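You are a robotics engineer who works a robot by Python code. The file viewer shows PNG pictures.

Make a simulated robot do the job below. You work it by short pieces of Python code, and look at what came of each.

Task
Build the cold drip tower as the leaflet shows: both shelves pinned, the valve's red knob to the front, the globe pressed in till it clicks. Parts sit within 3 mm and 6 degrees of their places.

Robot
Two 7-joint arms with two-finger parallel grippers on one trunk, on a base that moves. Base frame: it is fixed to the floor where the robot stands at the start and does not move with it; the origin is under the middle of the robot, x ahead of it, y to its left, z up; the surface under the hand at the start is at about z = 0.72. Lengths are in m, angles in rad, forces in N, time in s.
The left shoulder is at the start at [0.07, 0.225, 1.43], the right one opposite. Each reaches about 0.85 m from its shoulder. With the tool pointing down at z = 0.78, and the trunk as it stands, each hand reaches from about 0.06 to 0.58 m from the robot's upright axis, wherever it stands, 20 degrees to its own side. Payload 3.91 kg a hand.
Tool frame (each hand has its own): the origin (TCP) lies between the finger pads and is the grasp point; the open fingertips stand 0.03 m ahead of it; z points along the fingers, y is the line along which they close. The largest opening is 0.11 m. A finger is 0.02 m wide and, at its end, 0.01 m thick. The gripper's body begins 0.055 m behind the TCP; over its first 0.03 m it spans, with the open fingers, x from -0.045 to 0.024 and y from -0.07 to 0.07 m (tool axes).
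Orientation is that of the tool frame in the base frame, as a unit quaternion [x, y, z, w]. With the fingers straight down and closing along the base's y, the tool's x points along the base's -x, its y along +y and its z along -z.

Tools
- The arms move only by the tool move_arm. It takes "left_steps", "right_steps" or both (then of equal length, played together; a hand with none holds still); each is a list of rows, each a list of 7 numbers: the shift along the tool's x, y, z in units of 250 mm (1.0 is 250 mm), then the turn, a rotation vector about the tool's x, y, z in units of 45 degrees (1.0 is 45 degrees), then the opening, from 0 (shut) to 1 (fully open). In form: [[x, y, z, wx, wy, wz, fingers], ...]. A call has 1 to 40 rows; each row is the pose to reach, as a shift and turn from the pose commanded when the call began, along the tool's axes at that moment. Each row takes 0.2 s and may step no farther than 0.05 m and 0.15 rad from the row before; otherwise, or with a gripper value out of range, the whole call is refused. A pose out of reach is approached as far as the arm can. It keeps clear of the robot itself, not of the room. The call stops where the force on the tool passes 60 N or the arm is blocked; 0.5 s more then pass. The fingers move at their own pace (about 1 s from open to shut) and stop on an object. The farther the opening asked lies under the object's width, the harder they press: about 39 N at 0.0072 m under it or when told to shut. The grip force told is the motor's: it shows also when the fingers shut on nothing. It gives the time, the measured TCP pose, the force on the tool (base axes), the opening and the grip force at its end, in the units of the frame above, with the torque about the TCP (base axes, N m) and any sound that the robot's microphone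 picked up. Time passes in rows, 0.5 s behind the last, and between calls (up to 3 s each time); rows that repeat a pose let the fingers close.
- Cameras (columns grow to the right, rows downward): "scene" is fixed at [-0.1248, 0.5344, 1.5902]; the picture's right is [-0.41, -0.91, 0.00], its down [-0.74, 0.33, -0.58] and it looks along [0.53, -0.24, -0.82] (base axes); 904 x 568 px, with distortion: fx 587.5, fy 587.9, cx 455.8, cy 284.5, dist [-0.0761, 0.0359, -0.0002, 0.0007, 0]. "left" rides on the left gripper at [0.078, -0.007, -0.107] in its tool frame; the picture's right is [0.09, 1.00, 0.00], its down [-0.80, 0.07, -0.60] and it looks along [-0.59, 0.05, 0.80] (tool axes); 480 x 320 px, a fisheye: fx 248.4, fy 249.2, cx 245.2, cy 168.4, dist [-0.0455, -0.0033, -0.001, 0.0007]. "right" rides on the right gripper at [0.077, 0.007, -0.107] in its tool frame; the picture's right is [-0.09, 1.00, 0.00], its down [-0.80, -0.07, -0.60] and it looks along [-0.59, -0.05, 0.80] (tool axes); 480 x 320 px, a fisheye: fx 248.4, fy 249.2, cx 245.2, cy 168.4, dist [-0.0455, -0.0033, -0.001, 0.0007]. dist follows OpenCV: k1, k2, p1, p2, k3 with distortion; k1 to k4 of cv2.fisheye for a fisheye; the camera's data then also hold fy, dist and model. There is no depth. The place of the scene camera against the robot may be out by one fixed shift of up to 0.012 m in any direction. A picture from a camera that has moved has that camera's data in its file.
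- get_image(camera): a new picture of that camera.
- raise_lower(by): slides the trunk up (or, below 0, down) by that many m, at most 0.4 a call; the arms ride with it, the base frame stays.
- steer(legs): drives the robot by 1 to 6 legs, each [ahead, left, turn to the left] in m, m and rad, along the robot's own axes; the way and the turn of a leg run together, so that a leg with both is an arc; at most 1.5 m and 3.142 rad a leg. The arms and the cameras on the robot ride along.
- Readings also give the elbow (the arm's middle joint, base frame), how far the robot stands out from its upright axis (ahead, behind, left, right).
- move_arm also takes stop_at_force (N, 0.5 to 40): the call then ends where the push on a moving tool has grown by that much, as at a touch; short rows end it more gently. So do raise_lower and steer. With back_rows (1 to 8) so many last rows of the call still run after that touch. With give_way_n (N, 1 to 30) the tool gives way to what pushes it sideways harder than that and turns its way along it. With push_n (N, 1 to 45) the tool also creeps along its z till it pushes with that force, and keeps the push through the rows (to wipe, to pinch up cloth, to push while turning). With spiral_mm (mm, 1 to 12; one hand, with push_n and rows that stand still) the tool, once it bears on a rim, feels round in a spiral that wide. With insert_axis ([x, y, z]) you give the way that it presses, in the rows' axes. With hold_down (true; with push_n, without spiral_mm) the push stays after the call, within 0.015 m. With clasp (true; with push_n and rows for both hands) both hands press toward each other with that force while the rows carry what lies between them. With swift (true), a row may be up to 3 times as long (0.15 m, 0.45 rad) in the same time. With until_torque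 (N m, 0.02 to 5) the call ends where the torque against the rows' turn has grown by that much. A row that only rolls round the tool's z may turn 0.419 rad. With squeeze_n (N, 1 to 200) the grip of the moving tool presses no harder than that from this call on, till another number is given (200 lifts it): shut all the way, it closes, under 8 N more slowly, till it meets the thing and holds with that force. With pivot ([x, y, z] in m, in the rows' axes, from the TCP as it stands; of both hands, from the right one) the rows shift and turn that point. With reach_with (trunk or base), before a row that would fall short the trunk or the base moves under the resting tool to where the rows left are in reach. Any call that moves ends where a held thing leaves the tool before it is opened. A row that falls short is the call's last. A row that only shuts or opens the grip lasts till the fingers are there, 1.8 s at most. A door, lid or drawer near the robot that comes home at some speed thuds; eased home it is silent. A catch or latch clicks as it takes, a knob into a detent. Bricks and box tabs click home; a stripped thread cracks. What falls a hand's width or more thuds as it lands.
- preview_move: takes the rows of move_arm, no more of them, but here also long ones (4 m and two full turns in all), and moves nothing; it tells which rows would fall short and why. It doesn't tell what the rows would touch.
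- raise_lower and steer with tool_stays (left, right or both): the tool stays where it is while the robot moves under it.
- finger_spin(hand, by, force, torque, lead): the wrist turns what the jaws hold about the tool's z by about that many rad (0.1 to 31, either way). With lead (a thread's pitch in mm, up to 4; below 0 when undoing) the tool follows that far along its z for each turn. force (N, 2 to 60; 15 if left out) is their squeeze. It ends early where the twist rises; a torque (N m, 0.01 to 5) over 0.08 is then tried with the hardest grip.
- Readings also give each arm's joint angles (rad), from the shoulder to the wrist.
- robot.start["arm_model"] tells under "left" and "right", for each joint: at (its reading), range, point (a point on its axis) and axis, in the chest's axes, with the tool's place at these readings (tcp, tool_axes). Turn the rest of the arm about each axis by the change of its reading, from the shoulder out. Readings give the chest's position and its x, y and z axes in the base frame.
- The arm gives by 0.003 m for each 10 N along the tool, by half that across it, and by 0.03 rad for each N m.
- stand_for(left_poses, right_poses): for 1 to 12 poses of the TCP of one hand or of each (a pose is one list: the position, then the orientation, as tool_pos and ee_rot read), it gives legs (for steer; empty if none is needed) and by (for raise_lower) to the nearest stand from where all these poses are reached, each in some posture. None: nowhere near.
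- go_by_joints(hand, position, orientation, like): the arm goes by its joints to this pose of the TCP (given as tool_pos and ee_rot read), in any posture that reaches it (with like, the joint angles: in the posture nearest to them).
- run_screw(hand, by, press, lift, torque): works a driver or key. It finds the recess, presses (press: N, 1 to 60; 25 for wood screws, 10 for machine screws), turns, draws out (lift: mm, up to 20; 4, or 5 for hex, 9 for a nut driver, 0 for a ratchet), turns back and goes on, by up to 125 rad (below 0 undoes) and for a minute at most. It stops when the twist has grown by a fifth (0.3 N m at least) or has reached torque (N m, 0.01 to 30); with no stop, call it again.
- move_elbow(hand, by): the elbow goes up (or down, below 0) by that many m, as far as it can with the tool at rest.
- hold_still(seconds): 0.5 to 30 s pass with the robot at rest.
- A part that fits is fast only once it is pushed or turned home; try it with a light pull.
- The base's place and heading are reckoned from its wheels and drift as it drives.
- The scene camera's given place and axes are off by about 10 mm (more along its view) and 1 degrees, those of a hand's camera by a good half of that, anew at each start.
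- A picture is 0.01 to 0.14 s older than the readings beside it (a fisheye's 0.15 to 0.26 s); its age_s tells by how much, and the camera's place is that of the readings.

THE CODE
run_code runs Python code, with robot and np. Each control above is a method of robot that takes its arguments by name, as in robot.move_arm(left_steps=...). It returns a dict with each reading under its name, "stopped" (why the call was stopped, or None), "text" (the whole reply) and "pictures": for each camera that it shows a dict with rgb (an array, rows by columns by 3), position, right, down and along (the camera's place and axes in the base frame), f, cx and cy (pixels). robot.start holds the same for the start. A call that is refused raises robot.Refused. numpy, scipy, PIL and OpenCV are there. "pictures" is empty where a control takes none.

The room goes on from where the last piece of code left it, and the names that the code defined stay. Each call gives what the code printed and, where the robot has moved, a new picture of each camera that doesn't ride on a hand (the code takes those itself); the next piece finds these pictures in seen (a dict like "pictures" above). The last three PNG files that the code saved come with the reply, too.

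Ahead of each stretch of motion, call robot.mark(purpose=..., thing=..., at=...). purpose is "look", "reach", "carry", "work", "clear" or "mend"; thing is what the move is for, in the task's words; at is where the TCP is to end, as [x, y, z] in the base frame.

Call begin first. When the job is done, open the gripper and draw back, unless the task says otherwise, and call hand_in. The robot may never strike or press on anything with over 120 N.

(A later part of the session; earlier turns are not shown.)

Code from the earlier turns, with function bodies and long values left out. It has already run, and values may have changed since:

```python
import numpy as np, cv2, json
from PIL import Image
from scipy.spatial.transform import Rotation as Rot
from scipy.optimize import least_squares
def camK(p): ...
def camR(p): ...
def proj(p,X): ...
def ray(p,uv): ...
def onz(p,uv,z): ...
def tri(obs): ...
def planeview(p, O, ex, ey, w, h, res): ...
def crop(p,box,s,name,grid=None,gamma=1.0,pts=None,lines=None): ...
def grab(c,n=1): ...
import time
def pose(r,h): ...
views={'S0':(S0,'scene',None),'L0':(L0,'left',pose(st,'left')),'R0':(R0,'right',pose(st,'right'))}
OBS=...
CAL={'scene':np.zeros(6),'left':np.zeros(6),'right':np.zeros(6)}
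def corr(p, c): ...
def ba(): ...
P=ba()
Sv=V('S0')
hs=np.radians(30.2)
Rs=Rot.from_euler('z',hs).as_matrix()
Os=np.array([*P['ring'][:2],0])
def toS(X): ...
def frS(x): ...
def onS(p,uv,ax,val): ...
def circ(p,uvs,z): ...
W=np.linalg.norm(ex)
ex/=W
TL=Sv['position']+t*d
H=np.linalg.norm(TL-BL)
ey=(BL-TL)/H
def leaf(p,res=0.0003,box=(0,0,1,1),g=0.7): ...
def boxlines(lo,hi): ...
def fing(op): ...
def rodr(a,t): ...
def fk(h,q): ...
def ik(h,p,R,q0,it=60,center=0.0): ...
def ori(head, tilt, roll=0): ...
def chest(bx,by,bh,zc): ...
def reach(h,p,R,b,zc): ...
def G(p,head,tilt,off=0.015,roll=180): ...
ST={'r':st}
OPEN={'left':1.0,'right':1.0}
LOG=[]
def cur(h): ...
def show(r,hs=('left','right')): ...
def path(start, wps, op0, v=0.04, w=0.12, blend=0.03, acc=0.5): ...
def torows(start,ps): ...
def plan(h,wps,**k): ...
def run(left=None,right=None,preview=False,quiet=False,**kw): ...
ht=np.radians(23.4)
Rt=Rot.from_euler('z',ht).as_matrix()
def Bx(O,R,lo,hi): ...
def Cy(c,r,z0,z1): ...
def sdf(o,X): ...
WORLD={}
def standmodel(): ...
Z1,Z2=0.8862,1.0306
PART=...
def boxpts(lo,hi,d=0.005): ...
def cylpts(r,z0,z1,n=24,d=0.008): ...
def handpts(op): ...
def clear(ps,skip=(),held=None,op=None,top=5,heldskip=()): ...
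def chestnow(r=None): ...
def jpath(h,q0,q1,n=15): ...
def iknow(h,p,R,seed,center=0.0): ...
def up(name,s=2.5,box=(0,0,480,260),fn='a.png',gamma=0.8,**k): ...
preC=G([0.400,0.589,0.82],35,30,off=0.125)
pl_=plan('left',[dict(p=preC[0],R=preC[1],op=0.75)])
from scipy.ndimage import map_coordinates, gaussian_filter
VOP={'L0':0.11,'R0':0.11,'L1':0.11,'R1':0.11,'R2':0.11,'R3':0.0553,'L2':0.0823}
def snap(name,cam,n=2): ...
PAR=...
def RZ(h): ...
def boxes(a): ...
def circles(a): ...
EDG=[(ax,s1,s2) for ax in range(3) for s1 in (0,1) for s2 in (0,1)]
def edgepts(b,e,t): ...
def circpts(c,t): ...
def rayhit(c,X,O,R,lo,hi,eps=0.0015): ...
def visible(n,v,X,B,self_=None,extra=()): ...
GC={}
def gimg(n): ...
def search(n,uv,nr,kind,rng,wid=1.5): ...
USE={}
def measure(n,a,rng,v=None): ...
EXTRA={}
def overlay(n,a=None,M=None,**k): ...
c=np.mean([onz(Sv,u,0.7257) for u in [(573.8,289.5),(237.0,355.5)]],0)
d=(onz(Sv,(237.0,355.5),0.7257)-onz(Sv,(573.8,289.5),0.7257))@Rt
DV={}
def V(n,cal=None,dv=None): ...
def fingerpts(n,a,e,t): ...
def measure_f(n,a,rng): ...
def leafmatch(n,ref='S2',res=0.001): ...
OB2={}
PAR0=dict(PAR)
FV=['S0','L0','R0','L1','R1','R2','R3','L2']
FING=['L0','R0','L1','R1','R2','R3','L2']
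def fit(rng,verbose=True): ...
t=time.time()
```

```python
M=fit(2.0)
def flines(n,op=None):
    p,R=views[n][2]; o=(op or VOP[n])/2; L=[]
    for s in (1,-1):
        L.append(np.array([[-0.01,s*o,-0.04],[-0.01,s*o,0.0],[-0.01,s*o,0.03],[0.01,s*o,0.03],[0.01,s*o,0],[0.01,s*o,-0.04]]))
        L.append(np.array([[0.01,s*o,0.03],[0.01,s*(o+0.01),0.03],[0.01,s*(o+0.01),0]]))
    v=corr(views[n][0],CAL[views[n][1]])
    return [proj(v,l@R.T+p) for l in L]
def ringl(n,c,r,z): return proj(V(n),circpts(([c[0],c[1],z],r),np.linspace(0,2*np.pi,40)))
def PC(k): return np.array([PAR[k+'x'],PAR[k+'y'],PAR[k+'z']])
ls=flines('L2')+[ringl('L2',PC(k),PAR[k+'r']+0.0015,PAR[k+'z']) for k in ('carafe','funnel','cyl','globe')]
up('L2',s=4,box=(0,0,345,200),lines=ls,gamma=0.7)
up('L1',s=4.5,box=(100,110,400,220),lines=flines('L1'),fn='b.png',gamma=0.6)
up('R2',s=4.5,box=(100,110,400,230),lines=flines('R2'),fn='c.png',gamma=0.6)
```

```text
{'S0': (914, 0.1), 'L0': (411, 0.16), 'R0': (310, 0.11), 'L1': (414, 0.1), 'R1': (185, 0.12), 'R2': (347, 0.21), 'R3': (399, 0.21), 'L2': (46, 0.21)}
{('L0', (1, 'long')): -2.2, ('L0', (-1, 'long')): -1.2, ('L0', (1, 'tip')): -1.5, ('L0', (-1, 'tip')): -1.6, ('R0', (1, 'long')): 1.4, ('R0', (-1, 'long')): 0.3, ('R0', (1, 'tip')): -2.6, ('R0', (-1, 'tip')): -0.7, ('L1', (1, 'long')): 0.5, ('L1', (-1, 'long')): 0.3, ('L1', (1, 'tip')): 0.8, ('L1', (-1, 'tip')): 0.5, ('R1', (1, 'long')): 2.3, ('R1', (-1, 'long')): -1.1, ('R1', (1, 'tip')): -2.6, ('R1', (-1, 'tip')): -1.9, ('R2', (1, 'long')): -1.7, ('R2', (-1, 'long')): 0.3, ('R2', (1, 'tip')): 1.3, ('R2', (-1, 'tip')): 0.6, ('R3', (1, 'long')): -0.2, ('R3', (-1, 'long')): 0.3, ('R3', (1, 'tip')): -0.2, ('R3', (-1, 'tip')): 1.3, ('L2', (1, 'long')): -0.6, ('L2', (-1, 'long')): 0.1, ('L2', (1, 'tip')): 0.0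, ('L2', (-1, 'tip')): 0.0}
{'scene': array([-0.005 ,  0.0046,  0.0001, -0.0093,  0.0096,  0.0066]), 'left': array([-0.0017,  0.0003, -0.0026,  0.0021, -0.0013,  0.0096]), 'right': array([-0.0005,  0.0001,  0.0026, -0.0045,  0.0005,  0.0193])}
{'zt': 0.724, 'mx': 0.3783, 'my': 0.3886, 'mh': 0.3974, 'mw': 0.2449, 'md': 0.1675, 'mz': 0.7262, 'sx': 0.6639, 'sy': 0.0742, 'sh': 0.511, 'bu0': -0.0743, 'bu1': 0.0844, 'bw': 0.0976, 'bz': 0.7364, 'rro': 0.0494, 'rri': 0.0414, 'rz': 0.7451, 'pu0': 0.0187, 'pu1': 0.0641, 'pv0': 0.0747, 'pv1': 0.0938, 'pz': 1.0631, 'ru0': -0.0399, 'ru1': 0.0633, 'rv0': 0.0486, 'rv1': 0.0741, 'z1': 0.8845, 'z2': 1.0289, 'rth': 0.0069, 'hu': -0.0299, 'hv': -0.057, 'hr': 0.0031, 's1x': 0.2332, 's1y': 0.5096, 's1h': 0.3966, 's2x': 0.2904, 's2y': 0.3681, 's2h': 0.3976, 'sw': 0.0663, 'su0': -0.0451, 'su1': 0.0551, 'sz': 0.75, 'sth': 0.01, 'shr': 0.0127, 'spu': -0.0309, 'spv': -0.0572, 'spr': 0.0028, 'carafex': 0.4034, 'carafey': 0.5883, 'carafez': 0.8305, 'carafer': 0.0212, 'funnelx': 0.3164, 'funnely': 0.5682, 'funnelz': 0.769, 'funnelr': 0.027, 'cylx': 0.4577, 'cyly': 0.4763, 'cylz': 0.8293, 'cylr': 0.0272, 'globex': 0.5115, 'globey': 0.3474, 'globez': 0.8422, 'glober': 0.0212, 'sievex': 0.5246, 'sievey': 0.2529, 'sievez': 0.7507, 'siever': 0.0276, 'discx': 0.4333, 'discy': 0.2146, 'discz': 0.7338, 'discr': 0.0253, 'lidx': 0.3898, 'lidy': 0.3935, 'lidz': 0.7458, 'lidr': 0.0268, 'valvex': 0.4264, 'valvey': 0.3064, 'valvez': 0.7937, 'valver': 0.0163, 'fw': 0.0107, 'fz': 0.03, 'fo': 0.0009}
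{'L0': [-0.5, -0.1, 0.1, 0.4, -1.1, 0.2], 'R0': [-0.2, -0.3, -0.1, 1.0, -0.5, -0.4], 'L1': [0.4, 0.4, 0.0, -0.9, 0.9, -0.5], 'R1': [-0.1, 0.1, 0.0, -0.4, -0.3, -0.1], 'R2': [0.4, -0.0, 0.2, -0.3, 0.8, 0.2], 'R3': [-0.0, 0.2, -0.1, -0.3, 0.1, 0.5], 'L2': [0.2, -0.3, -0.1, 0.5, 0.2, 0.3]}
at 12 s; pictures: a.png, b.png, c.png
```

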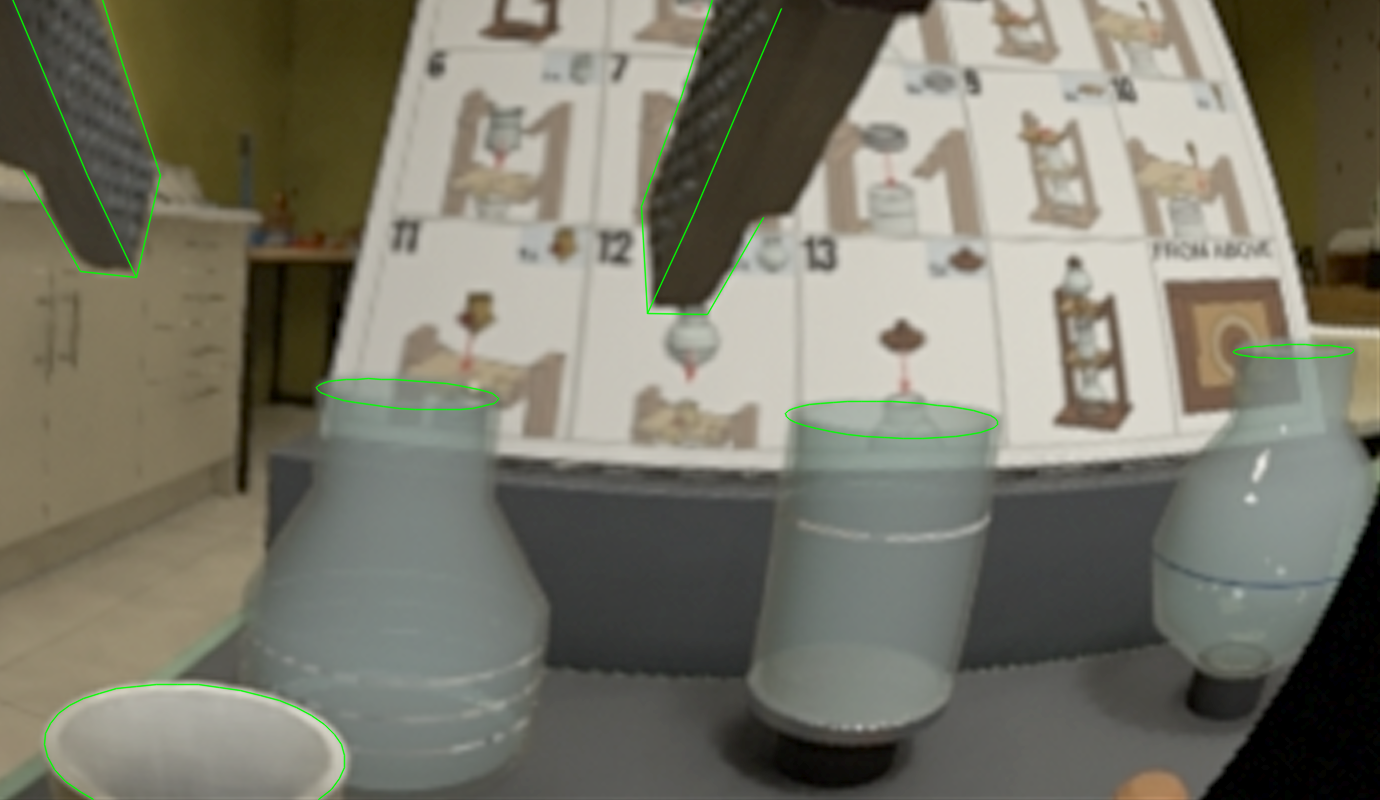

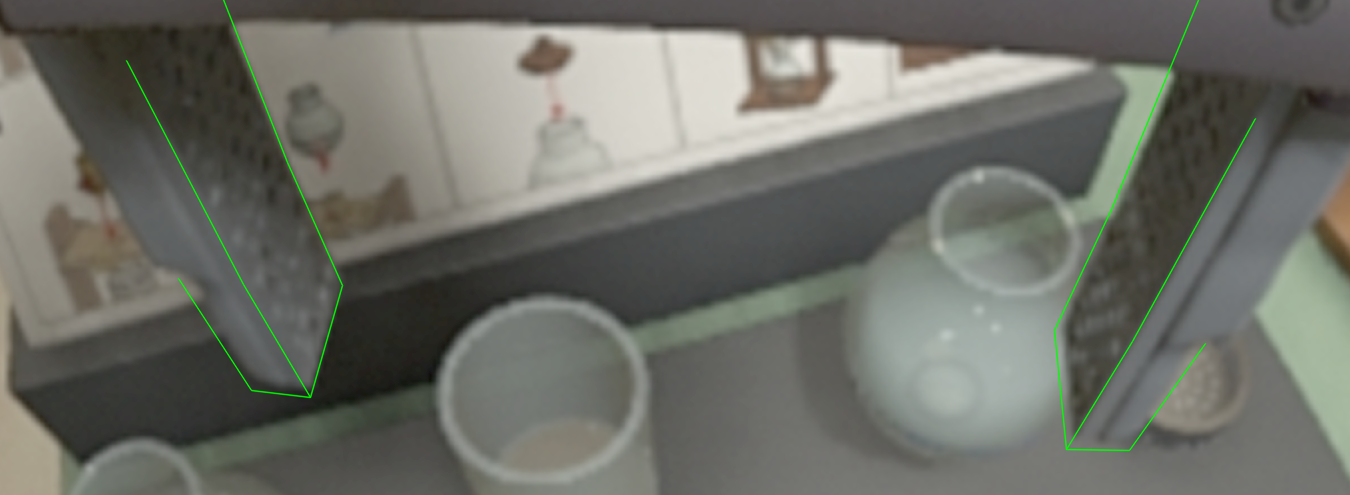

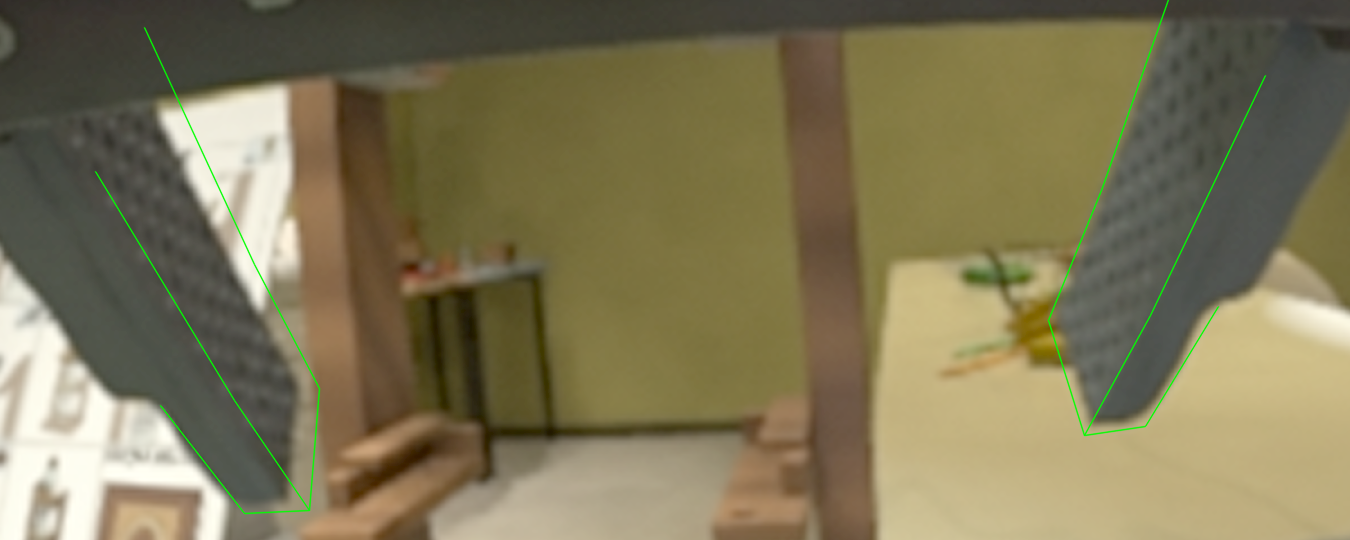

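```python
p_,R_=views['R2'][2]
Xf=np.array([[-0.0103,0.0555,0.03],[0.0103,0.0555,0.03],[-0.0103,-0.0555,0.03],[0.0103,-0.0555,0.03]])@R_.T+p_
uvf=np.array([(334.2,146.4),(336.9,118.7),(164.7,159.8),(157.8,136.2)])
s=least_squares(lambda t:(proj(corr(views['R2'][0],np.r_[t,CAL['right'][3:]]),Xf)-uvf).ravel(),CAL['right'][:3]); print(s.x,s.fun)
CAL['right']=np.r_[s.x,CAL['right'][3:]]
import inspect
PAR.update(fo=0.0005,fw=0.0103)
PRI=dict(t=np.array([0.005,0.005,0.007]),r=0.01)
def fit(rng,verbose=True,free=None):
    M=[]
    for n in FV: M+=measure(n,PAR,rng)
    for n in FING: M+=measure_f(n,PAR,2.5)
    keys=list(free or PAR); hv=[n for n in FV if views[n][1]!='scene']; pn=list(OB2)
    X0=np.array([tri([(V(n),np.array(uv)) for n,uv in OB2[k].items()])[0] for k in pn])
    def unpack(x):
        cal={'scene':x[:6],'left':x[6:12],'right':x[12:18]}; o=18; a=dict(PAR); a.update(zip(keys,x[o:o+len(keys)])); o+=len(keys)
        dv={n:x[o+6*i:o+6*i+6] for i,n in enumerate(hv)}; o+=6*len(hv); return cal,a,dv,x[o:].reshape(-1,3)
    allv=set(FV)|{n for k in pn for n in OB2[k]}
    byv={n:[m for m in M if m[0]==n and m[1]!='finger'] for n in FV}
    cat={n:(np.concatenate([m[4] for m in byv[n]]),np.concatenate([m[5] for m in byv[n]]),np.concatenate([m[6] for m in byv[n]])) for n in FV}
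    cache={}
    def pts(n,a,B,C):
        L=[]
        for i,m in enumerate(byv[n]):
            g=B[m[1]] if m[2] else C[m[1]]; key=(tuple(g[0]),)+tuple(g[1:]); c=cache.get((n,i))
            if c is None or c[0]!=key:
                X=edgepts(g,m[2],m[3]) if m[2] else circpts(g,m[3]); cache[(n,i)]=(key,X)
            else: X=c[1]
            L.append(X)
        return np.concatenate(L)
    def f(x,parts=False):
        cal,a,dv,Xp=unpack(x); B=boxes(a); C=circles(a); vs={n:V(n,cal,dv) for n in allv}; r=[]; pp={}
        for n in FV:
            uv,nr,w=cat[n]; e=((proj(vs[n],pts(n,a,B,C))-uv)*nr).sum(1); pp[n]=e; r.append(e*w/0.5)
        vf={n:corr(views[n][0],cal[views[n][1]]) for n in FING}
        for m in M:
            if m[1]=='finger':
                e=((proj(vf[m[0]],fingerpts(m[0],a,m[2],m[3]))-m[4])*m[5]).sum(1); r.append(e*m[6]/0.7); pp[(m[0],m[2])]=e
        for k,X in zip(pn,Xp):
            for n,uv in OB2[k].items(): r.append((proj(vs[n],X)-uv)/0.25)
        r=np.concatenate(r); r=np.sign(r)*np.sqrt(np.log1p(r**2))
        pri=[x[:3]/0.008,x[3:6]/0.012,x[6:9]/PRI['t'],x[9:12]/PRI['r'],x[12:15]/PRI['t'],x[15:18]/PRI['r'],np.array([(a[k]-PAR0[k])/(0.03 if k in('mh','sh','s1h','s2h') else 0.0005 if k in('fw','fz') else 0.006) for k in keys])]
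        for n in hv: pri+=[dv[n][:3]/0.0002,dv[n][3:]/0.0005]
        return pp if parts else np.concatenate([r]+pri)
    x=np.r_[CAL['scene'],CAL['left'],CAL['right'],[PAR[k] for k in keys],np.concatenate([DV.get(n,np.zeros(6)) for n in hv]),X0.ravel()]
    s=least_squares(f,x,x_scale=0.001,max_nfev=8)
    cal,a,dv,Xp=unpack(s.x); CAL.update(cal); PAR.update(a); DV.update(dv); P.update(dict(zip(pn,Xp)))
    if verbose:
        pp=f(s.x,True); print(s.cost,{n:(len(pp[n]),round(float(np.median(np.abs(pp[n]))),2)) for n in FV}); print({k[0]+str(k[1][0])+k[1][1][0]:round(float(np.median(e)),1) for k,e in pp.items() if isinstance(k,tuple)})
        print(CAL); print({k:round(float(PAR[k]),4) for k in keys}); print({n:(d*1000).round(1).tolist() for n,d in DV.items()})
    return M
M=fit(3.0,False); M=fit(2.0)
```

```text
[-0.0018 -0.002   0.0075] [-0.1864  0.0518 -0.2397 -0.8466  1.1146  2.0592 -0.6217 -1.1499]
493.92370149740776 {'S0': (913, 0.1), 'L0': (426, 0.17), 'R0': (306, 0.11), 'L1': (420, 0.11), 'R1': (181, 0.14), 'R2': (343, 0.21), 'R3': (393, 0.22), 'L2': (46, 0.23)}
{'L01l': 0.2, 'L0-1l': -1.4, 'L01t': -1.1, 'L0-1t': -1.7, 'R01l': -0.0, 'R0-1l': 0.2, 'R01t': -0.3, 'R0-1t': 0.3, 'L11l': 0.6, 'L1-1l': 0.2, 'L11t': 1.2, 'L1-1t': 0.3, 'R11l': -0.1, 'R1-1l': -1.2, 'R11t': -0.4, 'R1-1t': -0.9, 'R21l': -0.1, 'R2-1l': 0.3, 'R21t': -1.1, 'R2-1t': 1.5, 'R31l': 0.1, 'R3-1l': 0.7, 'R31t': 1.6, 'R3-1t': 1.7, 'L21l': -0.2, 'L2-1l': -0.0, 'L21t': 0.5, 'L2-1t': -0.1}
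{'scene': array([-0.0037,  0.0048, -0.0011, -0.0086,  0.0086,  0.0056]), 'left': array([-0.0018,  0.0003, -0.0035,  0.0008, -0.0007,  0.0083]), 'right': array([-0.002 ,  0.0013,  0.0033, -0.0038,  0.0032,  0.0187])}
{'zt': 0.7247, 'mx': 0.3786, 'my': 0.3881, 'mh': 0.3989, 'mw': 0.2453, 'md': 0.1679, 'mz': 0.7263, 'sx': 0.6645, 'sy': 0.074, 'sh': 0.5124, 'bu0': -0.0743, 'bu1': 0.0843, 'bw': 0.0976, 'bz': 0.7372, 'rro': 0.0493, 'rri': 0.0413, 'rz': 0.7459, 'pu0': 0.0186, 'pu1': 0.0641, 'pv0': 0.0747, 'pv1': 0.0939, 'pz': 1.0641, 'ru0': -0.0401, 'ru1': 0.0632, 'rv0': 0.0485, 'rv1': 0.0743, 'z1': 0.8853, 'z2': 1.0299, 'rth': 0.0069, 'hu': -0.0301, 'hv': -0.057, 'hr': 0.0032, 's1x': 0.233, 's1y': 0.5091, 's1h': 0.3979, 's2x': 0.2904, 's2y': 0.3676, 's2h': 0.399, 'sw': 0.0664, 'su0': -0.0452, 'su1': 0.0552, 'sz': 0.7503, 'sth': 0.01, 'shr': 0.0127, 'spu': -0.031, 'spv': -0.0572, 'spr': 0.0028, 'carafex': 0.4031, 'carafey': 0.5881, 'carafez': 0.831, 'carafer': 0.0213, 'funnelx': 0.3162, 'funnely': 0.5679, 'funnelz': 0.7689, 'funnelr': 0.0271, 'cylx': 0.4577, 'cyly': 0.4761, 'cylz': 0.8299, 'cylr': 0.0272, 'globex': 0.5119, 'globey': 0.3472, 'globez': 0.8426, 'glober': 0.0212, 'sievex': 0.5251, 'sievey': 0.2525, 'sievez': 0.7512, 'siever': 0.0276, 'discx': 0.4338, 'discy': 0.2141, 'discz': 0.7342, 'discr': 0.0253, 'lidx': 0.39, 'lidy': 0.3932, 'lidz': 0.7462, 'lidr': 0.0268, 'valvex': 0.4248, 'valvey': 0.3089, 'valvez': 0.7944, 'valver': 0.0135, 'fw': 0.0108, 'fz': 0.0297, 'fo': 0.0013}
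{'L0': [-0.5, -0.1, 0.0, 0.4, -1.1, 0.2], 'R0': [-0.3, -0.3, -0.1, 0.8, -0.5, -0.6], 'L1': [0.3, 0.4, 0.2, -0.9, 0.9, -0.5], 'R1': [-0.0, 0.2, -0.0, -0.5, 0.0, -0.3], 'R2': [0.4, -0.1, 0.2, -0.2, 0.8, 0.4], 'R3': [-0.0, 0.1, -0.2, -0.1, -0.1, 0.6], 'L2': [0.2, -0.1, 0.0, 0.3, 0.2, 0.3]}
at 12 s; pictures: none, as the robot has not moved
```

```python
PAR.update(valvex=0.4268,valvey=0.3060,valvez=0.7942,valver=0.0163)
def side(n,c,z0,z1,hw=0.06,res=0.00015,gamma=0.7,step=0.01,fn=None,v=None):
    v=v or V(n); d=np.array([c[0],c[1],0])-v['position']*[1,1,0]; d/=np.linalg.norm(d); rt=np.array([d[1],-d[0],0])
    a=planeview(v,np.array([c[0],c[1],z1])-rt*hw,rt,[0,0,-1],int(2*hw/res),int((z1-z0)/res),res); a=np.ascontiguousarray((255*(a/255.)**gamma).astype(np.uint8))
    for z in np.arange(np.ceil(z0/step)*step,z1,step):
        y=int(round((z1-z)/res)); cv2.putText(a,'%.3f'%z,(2,y+4),0,0.4,(255,255,0),1)
        for x in np.arange(-np.floor(hw/step)*step,hw,step): cv2.circle(a,(int(round((x+hw)/res)),y),2 if abs(x)<1e-6 else 1,(255,0,255) if abs(x)<1e-6 else (0,255,255),-1)
    if fn: Image.fromarray(a).save(fn)
    return a
Image.fromarray(np.hstack([side('L2',PC('carafe'),0.71,0.85,0.05),side('L2',PC('cyl'),0.71,0.85,0.04)])).save('a.png')
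Image.fromarray(np.hstack([side('L2',PC('globe'),0.71,0.85,0.05),side('R2',PC('globe'),0.71,0.85,0.05)])).save('b.png')
Image.fromarray(np.hstack([side('R2',PC('valve'),0.71,0.81,0.035),side('R2',PC('sieve'),0.71,0.81,0.04),side('R2',PC('disc'),0.71,0.81,0.03)])).save('c.png')
```

```text
at 12 s; pictures: a.png, b.png, c.png
```

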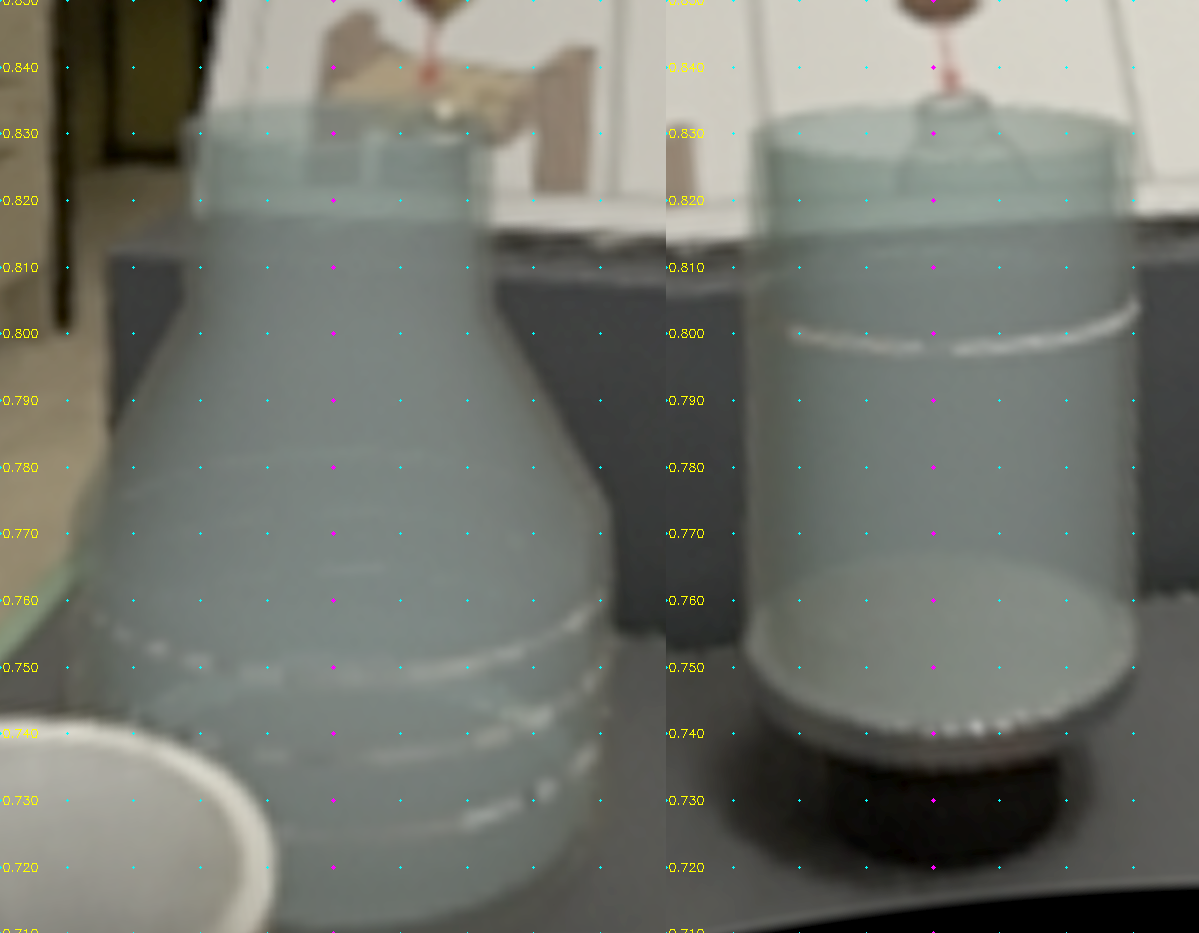

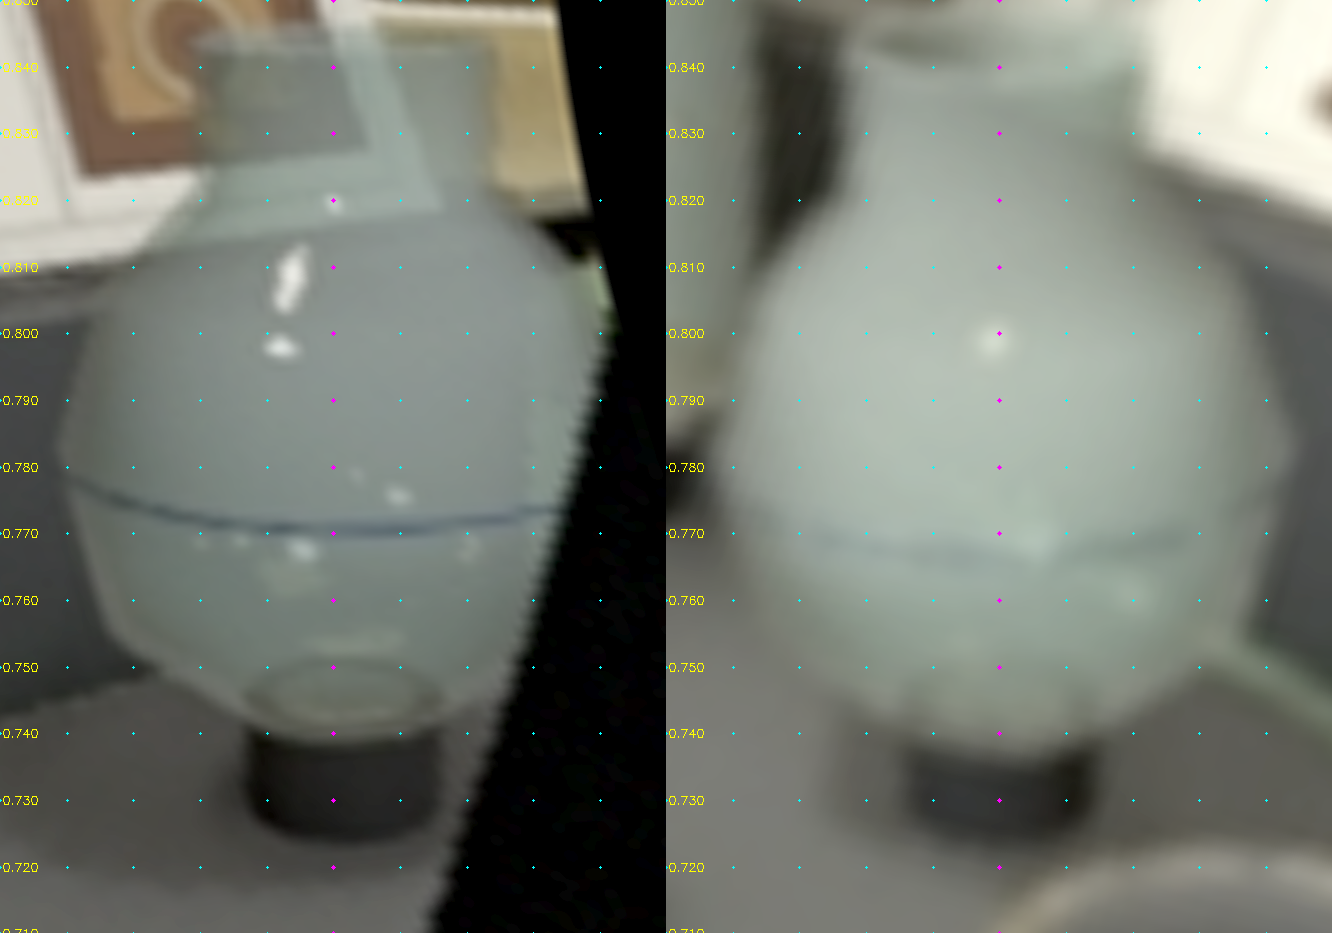

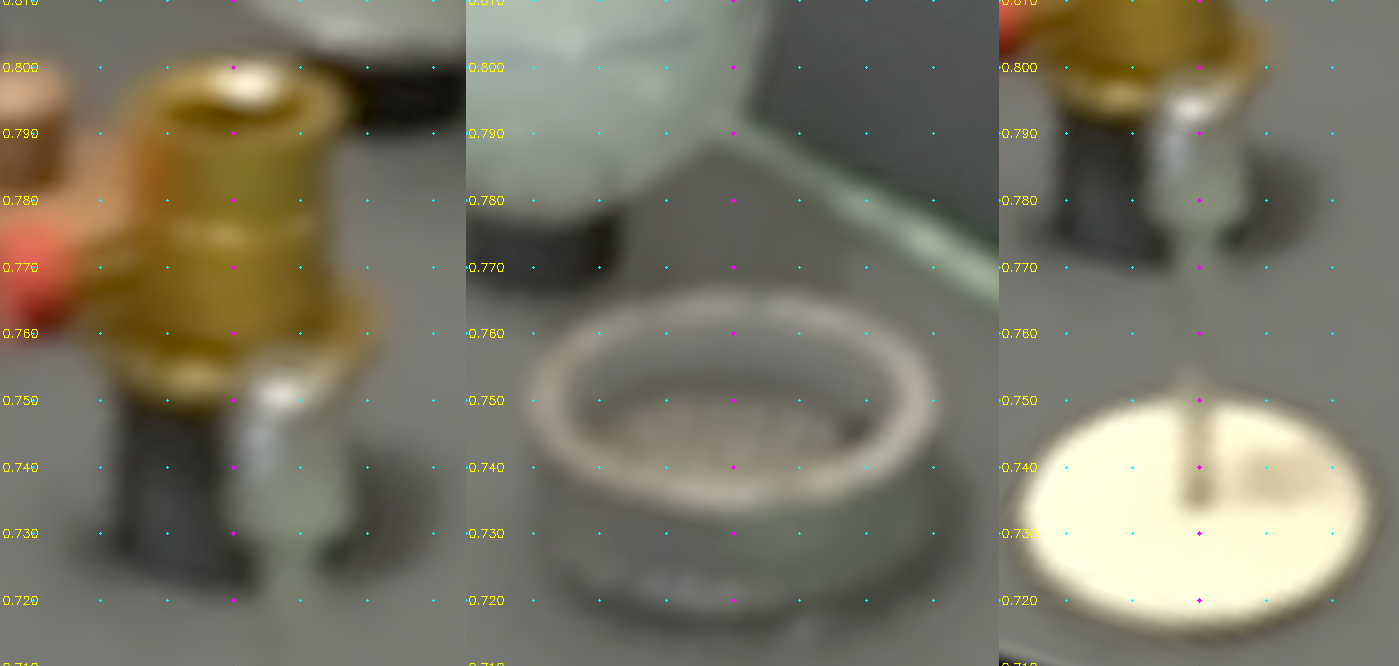

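```python
def syncstand():
    global Os,Rs,hs,Z1,Z2,HS
    hs=PAR['sh']; HS=np.degrees(hs); Rs=RZ(hs); Os=np.array([PAR['sx'],PAR['sy'],0]); Z1,Z2=PAR['z1'],PAR['z2']; standmodel()
syncstand(); ZT=0.7263
for k in ('carafe','funnel','cyl','globe','sieve','lid','valve'): P[k]=PC(k)
for k,v in PART.items(): WORLD[k]=[Cy(P[k],*a) for a in v]
def rightof(n,c):
    d=np.array([c[0],c[1],0])-V(n)['position']*[1,1,0]; d/=np.linalg.norm(d); return np.array([d[1],-d[0],0])
cC=PC('carafe')+0.0009*rightof('L2',PC('carafe'))
gC=G([cC[0],cC[1],0.822],35,30,off=0.016)
pl_=plan('left',[dict(p=gC[0]-0.03*gC[1][:,2],R=gC[1],op=0.6),dict(p=gC[0],op=0.58,v=0.015)]); clear(pl_,skip=['carafe']); run(pl_,preview=True)
robot.mark(purpose='reach',thing='carafe',at=list(map(float,gC[0])))
r=run(pl_); print(gC[0]); snap('L3','left',2); up('L3')
side('L3',cC,0.74,0.86,0.06,fn='b.png')
```

```text
clear: body/funnel 42@5, body/sh1 42@5, fing/cyl 46@4, body/cyl 52@5, fing/leaflet 54@5
6 rows: every row is in reach
left p [0.3919 0.5825 0.8293] S [0.0117 0.5769 0.8293] head 35.3 tilt 30.0 yz -0.006 F [-0.1, -0.6, -0.2] T [0.03, 0.02, -0.03] op 0.0643 g 0.1 
   q [0.028, 1.421, -1.199, 1.592, 0.649, -0.625, 1.754] elb [0.0761, 0.518, 1.2268]
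t 13.8 stopped None chest [0.0044, 0.0012, 1.2866] base [0.0014, -0.001, 0.002] {"left joints allow a turn about the tool's z of": [4.712, -1.222]}
[0.3923 0.5794 0.83  ]
at 14 s; pictures: scene, a.png, b.png
```

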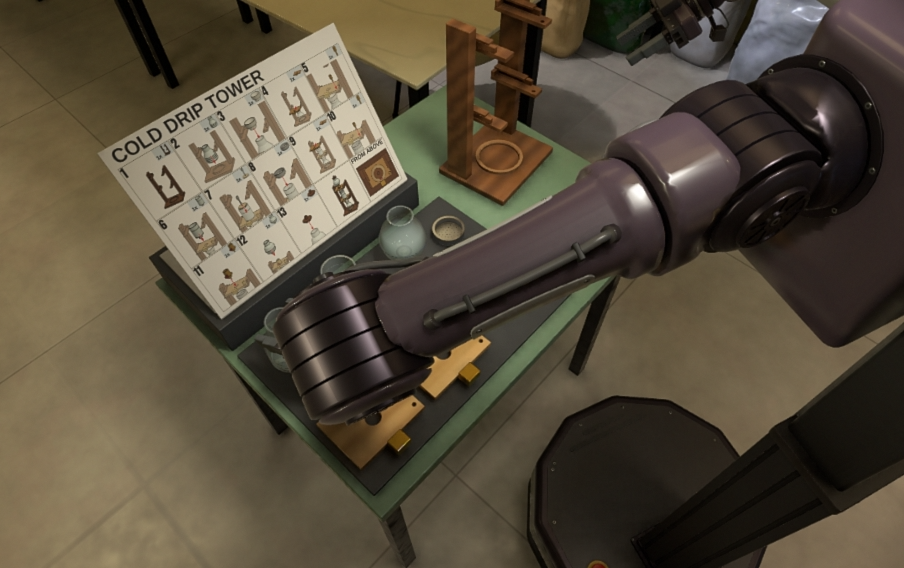

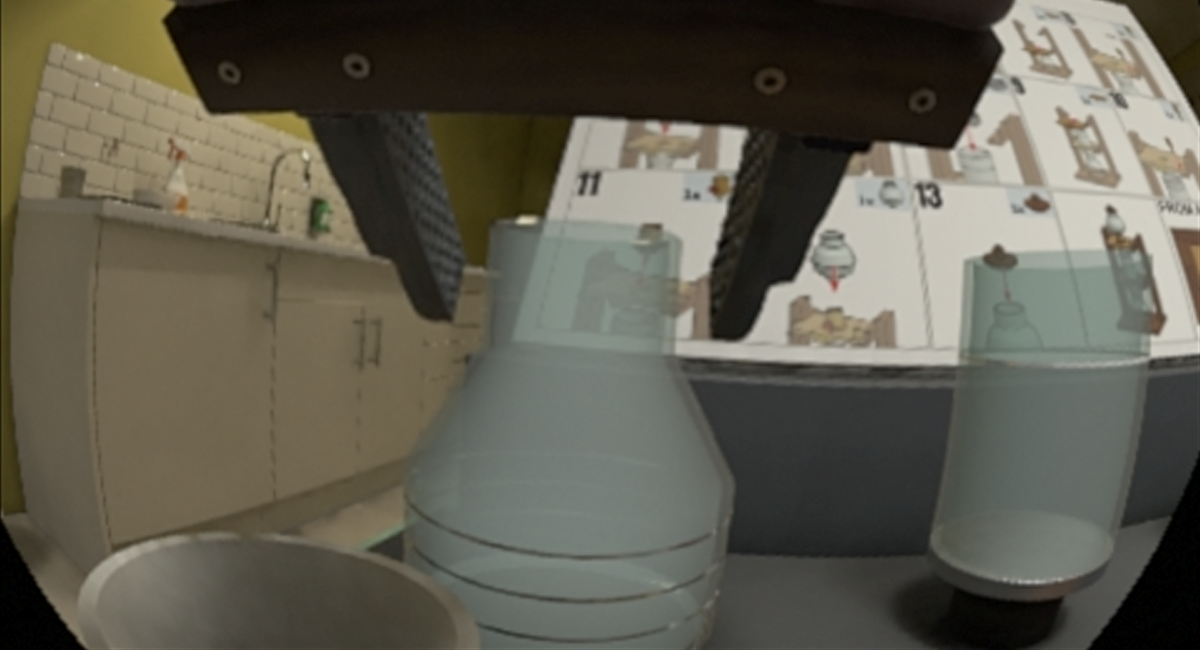

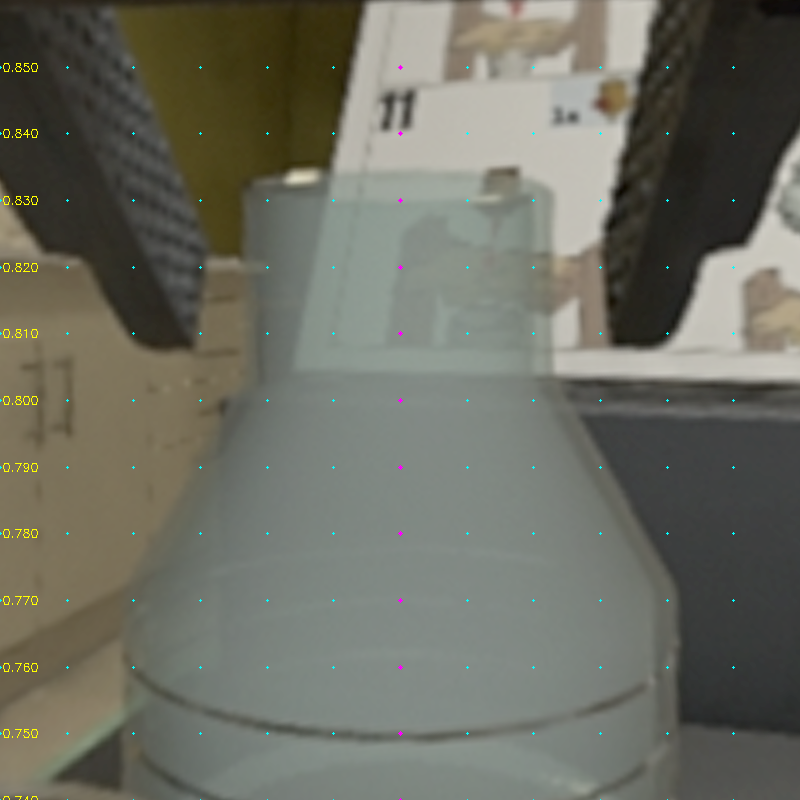

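```python
for n,(p,c,ps) in views.items():
    if ps is not None:
        print(n,(p['position']-ps[0])@ps[1],Rot.from_matrix(ps[1].T@camR(p)).as_rotvec())
print(r['text'])
```

```text
L0 [ 0.0785 -0.0051 -0.1074] [-0.518  -0.4722  1.4269]
R0 [ 0.0781  0.0067 -0.106 ] [-0.482  -0.5246  1.5963]
L1 [ 0.0772 -0.0062 -0.1075] [-0.5151 -0.4725  1.4301]
R1 [ 0.0774  0.0074 -0.1048] [-0.4813 -0.5261  1.5967]
R2 [ 0.0782  0.0069 -0.1074] [-0.4826 -0.5274  1.5959]
R3 [ 0.0783  0.0057 -0.1079] [-0.4815 -0.5247  1.5973]
L2 [ 0.0778 -0.006  -0.1075] [-0.5144 -0.4709  1.4291]
L3 [ 0.0771 -0.0081 -0.1076] [-0.5133 -0.47    1.4297]
time_s: 13.8
left_tool_pos: [0.3919, 0.5825, 0.8293]
left_ee_rot: [-0.265, 0.824, 0.15, 0.477]
left_contact_force: [-0.1, -0.6, -0.2]
left_torque: [0.03, 0.02, -0.03]
left_opening: 0.0643
left_grip_force: 0.1
left_joint angles: [0.028, 1.421, -1.199, 1.592, 0.649, -0.625, 1.754]
left_elbow: [0.0761, 0.518, 1.2268]
right_tool_pos: [0.6303, -0.1834, 0.9605]
right_ee_rot: [-0.533, 0.731, 0.249, 0.345]
right_contact_force: [0.1, 1.0, 0.0]
right_torque: [-0.01, 0.0, 0.02]
right_opening: 0.0553
right_grip_force: 0.0
right_joint angles: [0.85, 0.545, -0.496, 0.935, -1.356, -0.012, 0.262]
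right_elbow: [0.2763, -0.3714, 1.1247]
left joints allow a turn about the tool's z of: [4.712, -1.222]
trunk travel left (down, up): [-0.785, 0.155]
robot x, y, heading: [0.0014, -0.001, 0.002]
stands out: [0.676, 0.265, 0.634, 0.447]
chest position: [0.0044, 0.0012, 1.2866]
chest axes: [[1.0, 0.0, -0.0036], [0.0, 1.0, -0.001], [0.0036, 0.001, 1.0]]
at 14 s; pictures: none, as the robot has not moved
```

```python
for i in range(3):
    p=robot.get_image(camera='right')['pictures']['right']; print(p['position'],p['along'],p['right'])
p=views['R3'][0]; print('R3',p['position'],p['along'],p['right'])
for q in LOG: print(q['right_tool_pos'],q['right_ee_rot'])
snap('R4','right',2)
a=views['R3'][0]['rgb'].mean(2).astype(np.float32); b=views['R4'][0]['rgb'].mean(2).astype(np.float32)
for box in [(200,5,330,70),(200,90,280,200),(60,60,140,160)]:
    x0,y0,x1,y1=box; print(cv2.phaseCorrelate(a[y0:y1,x0:x1].copy(),b[y0:y1,x0:x1].copy(),cv2.createHanningWindow((x1-x0,y1-y0),cv2.CV_32F)))
X=frS([0,0,0.745]); print(proj(views['R4'][0],X)-proj(views['R3'][0],X))
```

```text
[ 0.5839 -0.3082  0.969 ] [ 0.3563  0.9326 -0.058 ] [-0.9309  0.3596  0.0643]
[ 0.5839 -0.3082  0.969 ] [ 0.3563  0.9326 -0.058 ] [-0.9309  0.3596  0.0643]
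[ 0.5839 -0.3082  0.969 ] [ 0.3563  0.9326 -0.058 ] [-0.9309  0.3596  0.0643]
R3 [ 0.5843 -0.3086  0.9692] [ 0.3559  0.9328 -0.0576] [-0.9311  0.3592  0.0644]
[0.6306, -0.1838, 0.9607] [-0.533, 0.731, 0.249, 0.345]
[0.6301, -0.1835, 0.9606] [-0.533, 0.731, 0.249, 0.345]
[0.6303, -0.1834, 0.9605] [-0.533, 0.731, 0.249, 0.345]
((-0.09117682752044232, -0.4559685317689386), 0.9602088072662981)
((-0.6918297368317496, 0.036179219988177636), 0.9330657998720805)
((-0.4649930540111811, 0.22406063744607252), 0.9455585887432099)
[-0.1509  0.1143]
at 14 s; pictures: none, as the robot has not moved
```

```python
MOUNT={}
for h,sg in (('left',-1),('right',1)):
    Rm=Rot.from_matrix([ps[1].T@camR(p) for p,c,ps in views.values() if c==h]).mean().as_matrix()
    MOUNT[h]=(np.array([0.0776,sg*0.0067,-0.1071]),Rm)
READ={n:v[2] for n,v in views.items()}
def toolof(p,h):
    R=camR(p)@MOUNT[h][1].T; return p['position']-R@MOUNT[h][0],R
for n,(p,c,ps) in list(views.items()):
    if ps is not None: views[n]=(p,c,toolof(p,c))
def snap(name,cam,n=2):
    p=grab(cam,n); views[name]=(p,cam,None if cam=='scene' else toolof(p,cam)); GC.pop(name,None); DV.pop(name,None)
    if cam!='scene': VOP[name]=ST['r'][cam+'_opening']; READ[name]=cur(cam)
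    return V(name)
def vtool(n):  # tool pose as seen, after the view's own correction
    v=V(n); v0=corr(views[n][0],CAL[views[n][1]]); p,R=views[n][2]
    dR=camR(v)@camR(v0).T
    return v['position']+dR@(p-v0['position']),dR@R
DVP=[0.0008,0.0015]
src=inspect.getsource(fit) if False else None
def fit(rng,verbose=True,free=None):
    M=[]
    for n in FV: M+=measure(n,PAR,rng)
    for n in FING: M+=measure_f(n,PAR,2.5)
    keys=list(free or PAR); hv=[n for n in FV if views[n][1]!='scene']; pn=list(OB2)
    X0=np.array([tri([(V(n),np.array(uv)) for n,uv in OB2[k].items()])[0] for k in pn])
    def unpack(x):
        cal={'scene':x[:6],'left':x[6:12],'right':x[12:18]}; o=18; a=dict(PAR); a.update(zip(keys,x[o:o+len(keys)])); o+=len(keys)
        dv={n:x[o+6*i:o+6*i+6] for i,n in enumerate(hv)}; o+=6*len(hv); return cal,a,dv,x[o:].reshape(-1,3)
    allv=set(FV)|{n for k in pn for n in OB2[k]}
    byv={n:[m for m in M if m[0]==n and m[1]!='finger'] for n in FV}
    cat={n:(np.concatenate([m[4] for m in byv[n]]),np.concatenate([m[5] for m in byv[n]]),np.concatenate([m[6] for m in byv[n]])) for n in FV if byv[n]}
    cache={}
    def pts(n,a,B,C):
        L=[]
        for i,m in enumerate(byv[n]):
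            g=B[m[1]] if m[2] else C[m[1]]; key=(tuple(g[0]),)+tuple(g[1:]); c=cache.get((n,i))
            if c is None or c[0]!=key:
                X=edgepts(g,m[2],m[3]) if m[2] else circpts(g,m[3]); cache[(n,i)]=(key,X)
            else: X=c[1]
            L.append(X)
        return np.concatenate(L)
    def f(x,parts=False):
        cal,a,dv,Xp=unpack(x); B=boxes(a); C=circles(a); vs={n:V(n,cal,dv) for n in allv}; r=[]; pp={}
        for n in cat:
            uv,nr,w=cat[n]; e=((proj(vs[n],pts(n,a,B,C))-uv)*nr).sum(1); pp[n]=e; r.append(e*w/0.5)
        vf={n:corr(views[n][0],cal[views[n][1]]) for n in FING}
        for m in M:
            if m[1]=='finger':
                e=((proj(vf[m[0]],fingerpts(m[0],a,m[2],m[3]))-m[4])*m[5]).sum(1); r.append(e*m[6]/0.7); pp[(m[0],m[2])]=e
        for k,X in zip(pn,Xp):
            for n,uv in OB2[k].items(): r.append((proj(vs[n],X)-uv)/0.25)
        r=np.concatenate(r); r=np.sign(r)*np.sqrt(np.log1p(r**2))
        pri=[x[:3]/0.008,x[3:6]/0.012,x[6:9]/PRI['t'],x[9:12]/PRI['r'],x[12:15]/PRI['t'],x[15:18]/PRI['r'],np.array([(a[k]-PAR0[k])/(0.03 if k in('mh','sh','s1h','s2h') else 0.0005 if k in('fw','fz','fo') else 0.006) for k in keys])]
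        for n in hv: pri+=[dv[n][:3]/DVP[0],dv[n][3:]/DVP[1]]
        return pp if parts else np.concatenate([r]+pri)
    x=np.r_[CAL['scene'],CAL['left'],CAL['right'],[PAR[k] for k in keys],np.concatenate([DV.get(n,np.zeros(6)) for n in hv]),X0.ravel()]
    s=least_squares(f,x,x_scale=0.001,max_nfev=8)
    cal,a,dv,Xp=unpack(s.x); CAL.update(cal); PAR.update(a); DV.update(dv); P.update(dict(zip(pn,Xp)))
    if verbose:
        pp=f(s.x,True); print(s.cost,{n:(len(pp[n]),round(float(np.median(np.abs(pp[n]))),2)) for n in cat}); print({k[0]+str(k[1][0])+k[1][1][0]:round(float(np.median(e)),1) for k,e in pp.items() if isinstance(k,tuple)})
        print(CAL); print({k:round(float(PAR[k]),4) for k in keys})
        for n in hv: print(n,(DV[n]*1000).round(1),'vis-cam',((vtool(n)[0]-views[n][2][0])*1000).round(1),'read-cam',((READ[n][0]-views[n][2][0])*1000).round(1))
    return M
for n in ('L2','L3'): leafmatch(n)
FV.append('L3'); FING.append('L3'); USE['L3']={'carafe','cyl','globe','funnel'}
USE['R0']=USE['R1']=USE['L1']={'valve'}; USE['R2']|={'valve'}
M=fit(2.5,False); M=fit(2.0)
```

```text
L2 {'lf01': (np.float64(2.9), np.float64(3.2), 0.98), 'lf31': (np.float64(2.4), np.float64(2.2), 0.99), 'lf32': (np.float64(2.3), np.float64(0.1), 0.99), 'lf41': (np.float64(2.5), np.float64(1.7), 0.99), 'lf42': (np.float64(3.0), np.float64(0.1), 0.95)}
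L3 {}
409.3520932743988 {'S0': (914, 0.1), 'L0': (425, 0.16), 'R0': (290, 0.11), 'L1': (401, 0.11), 'R1': (163, 0.13), 'R2': (339, 0.21), 'R3': (397, 0.2), 'L2': (45, 0.32), 'L3': (9, 0.25)}
{'L01l': -0.1, 'L0-1l': -0.1, 'L01t': 0.2, 'L0-1t': -0.1, 'R01l': 0.0, 'R0-1l': -0.1, 'R01t': -0.3, 'R0-1t': 0.1, 'L11l': -0.3, 'L1-1l': -0.0, 'L11t': 0.6, 'L1-1t': -0.0, 'R11l': -0.0, 'R1-1l': -0.0, 'R11t': -0.5, 'R1-1t': 0.4, 'R21l': -0.1, 'R2-1l': 0.1, 'R21t': -0.5, 'R2-1t': 0.4, 'R31l': 0.6, 'R3-1l': -0.7, 'R31t': 0.6, 'R3-1t': 0.3, 'L21l': -0.3, 'L2-1l': -0.0, 'L21t': 0.0, 'L2-1t': 0.2, 'L31l': 0.7, 'L3-1l': 0.1, 'L31t': -0.1, 'L3-1t': 0.0}
{'scene': array([-0.0039,  0.0038, -0.0004, -0.0102,  0.0082,  0.0047]), 'left': array([-0.0012,  0.0005, -0.003 ,  0.0031,  0.0002,  0.0093]), 'right': array([-0.002 , -0.0002,  0.0049, -0.0042,  0.0037,  0.0187])}
{'zt': 0.7237, 'mx': 0.3785, 'my': 0.3889, 'mh': 0.3996, 'mw': 0.2452, 'md': 0.1677, 'mz': 0.7257, 'sx': 0.6645, 'sy': 0.0752, 'sh': 0.5131, 'bu0': -0.0743, 'bu1': 0.0843, 'bw': 0.0975, 'bz': 0.7362, 'rro': 0.0493, 'rri': 0.0413, 'rz': 0.7449, 'pu0': 0.0187, 'pu1': 0.0642, 'pv0': 0.0746, 'pv1': 0.0938, 'pz': 1.0631, 'ru0': -0.0402, 'ru1': 0.0632, 'rv0': 0.0484, 'rv1': 0.0741, 'z1': 0.8842, 'z2': 1.0289, 'rth': 0.0069, 'hu': -0.0299, 'hv': -0.057, 'hr': 0.0032, 's1x': 0.233, 's1y': 0.5097, 's1h': 0.3988, 's2x': 0.2905, 's2y': 0.3682, 's2h': 0.3997, 'sw': 0.0664, 'su0': -0.0452, 'su1': 0.0552, 'sz': 0.7496, 'sth': 0.01, 'shr': 0.0127, 'spu': -0.031, 'spv': -0.0572, 'spr': 0.0028, 'carafex': 0.4032, 'carafey': 0.5888, 'carafez': 0.8301, 'carafer': 0.0212, 'funnelx': 0.3161, 'funnely': 0.5687, 'funnelz': 0.7682, 'funnelr': 0.0271, 'cylx': 0.4578, 'cyly': 0.4768, 'cylz': 0.829, 'cylr': 0.0272, 'globex': 0.5119, 'globey': 0.348, 'globez':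 0.8418, 'glober': 0.0212, 'sievex': 0.5251, 'sievey': 0.2534, 'sievez': 0.7502, 'siever': 0.0276, 'discx': 0.4339, 'discy': 0.2148, 'discz': 0.7333, 'discr': 0.0253, 'lidx': 0.39, 'lidy': 0.3939, 'lidz': 0.7454, 'lidr': 0.0268, 'valvex': 0.4265, 'valvey': 0.307, 'valvez': 0.7938, 'valver': 0.0163, 'fw': 0.01, 'fz': 0.0293, 'fo': 0.0007}
L0 [-1.4  0.2  0.6  0.2 -0.4 -0. ] vis-cam [ 0.7 -1.4 -0.4] read-cam [ 0.7 -1.8 -0.5]
R0 [ 0.1  0.3 -0.6  0.8  0.4 -0.5] vis-cam [-0.2  0.1  0.7] read-cam [ 0.5 -0.1  1.1]
L1 [ 0.3  0.5  0.7 -0.9  0.8 -2.4] vis-cam [ 0.9  0.5 -0.2] read-cam [-0.4 -0.3 -0.4]
R1 [ 0.5  1.  -0.5 -0.8  1.  -0.7] vis-cam [0.6 0.6 1.1] read-cam [-0.2 -0.6  2.3]
R2 [ 1.4 -0.3  0.  -0.6  0.5  0.5] vis-cam [-0.9  1.2 -0.1] read-cam [0.6 0.3 0. ]
R3 [ 0.2  0.6 -1.  -0.1 -0.6  1. ] vis-cam [-0.4 -0.9  0.7] read-cam [-0.7  1.3  0.1]
L2 [ 0.2 -0.6 -0.1  0.3 -1.   0.6] vis-cam [-0.1  0.  -0.7] read-cam [ 0.7 -0.3  0.1]
L3 [ 0.7 -0.9 -0.6  0.8  0.1  1. ] vis-cam [-0.8  0.1 -1.2] read-cam [-0.8  1.3 -0.4]
at 14 s; pictures: none, as the robot has not moved
```

```python
def grip(h,op,n=1,**kw):
    r=robot.move_arm(**{h+'_steps':[[0,0,0,0,0,0,float(op)]]*n},**kw); ST['r']=r; LOG.append(r); OPEN[h]=op; show(r,[h]); return r
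r=grip('left',0,squeeze_n=22)
snap('L4','left',2); side('L4',cC,0.74,0.86,0.06,fn='b.png')
```

```text
left p [0.3919 0.5826 0.8294] S [0.0117 0.5769 0.8294] head 35.1 tilt 30.0 yz -0.002 F [-0.7, -2.1, 0.2] T [0.05, 0.02, 0.05] op 0.0452 g 18.5 
   q [0.026, 1.422, -1.199, 1.59, 0.648, -0.623, 1.752] elb [0.0761, 0.518, 1.2268]
t 15.2 stopped None chest [0.0042, 0.001, 1.2866] base [0.0014, -0.001, 0.002] {'left_mean force': [0.24, -0.04, 0.07], 'right_mean force': [0.07, 0.3, -0.15], "left joints allow a turn about the tool's z of": [4.712, -1.222]}
at 15 s; pictures: scene, b.png
```

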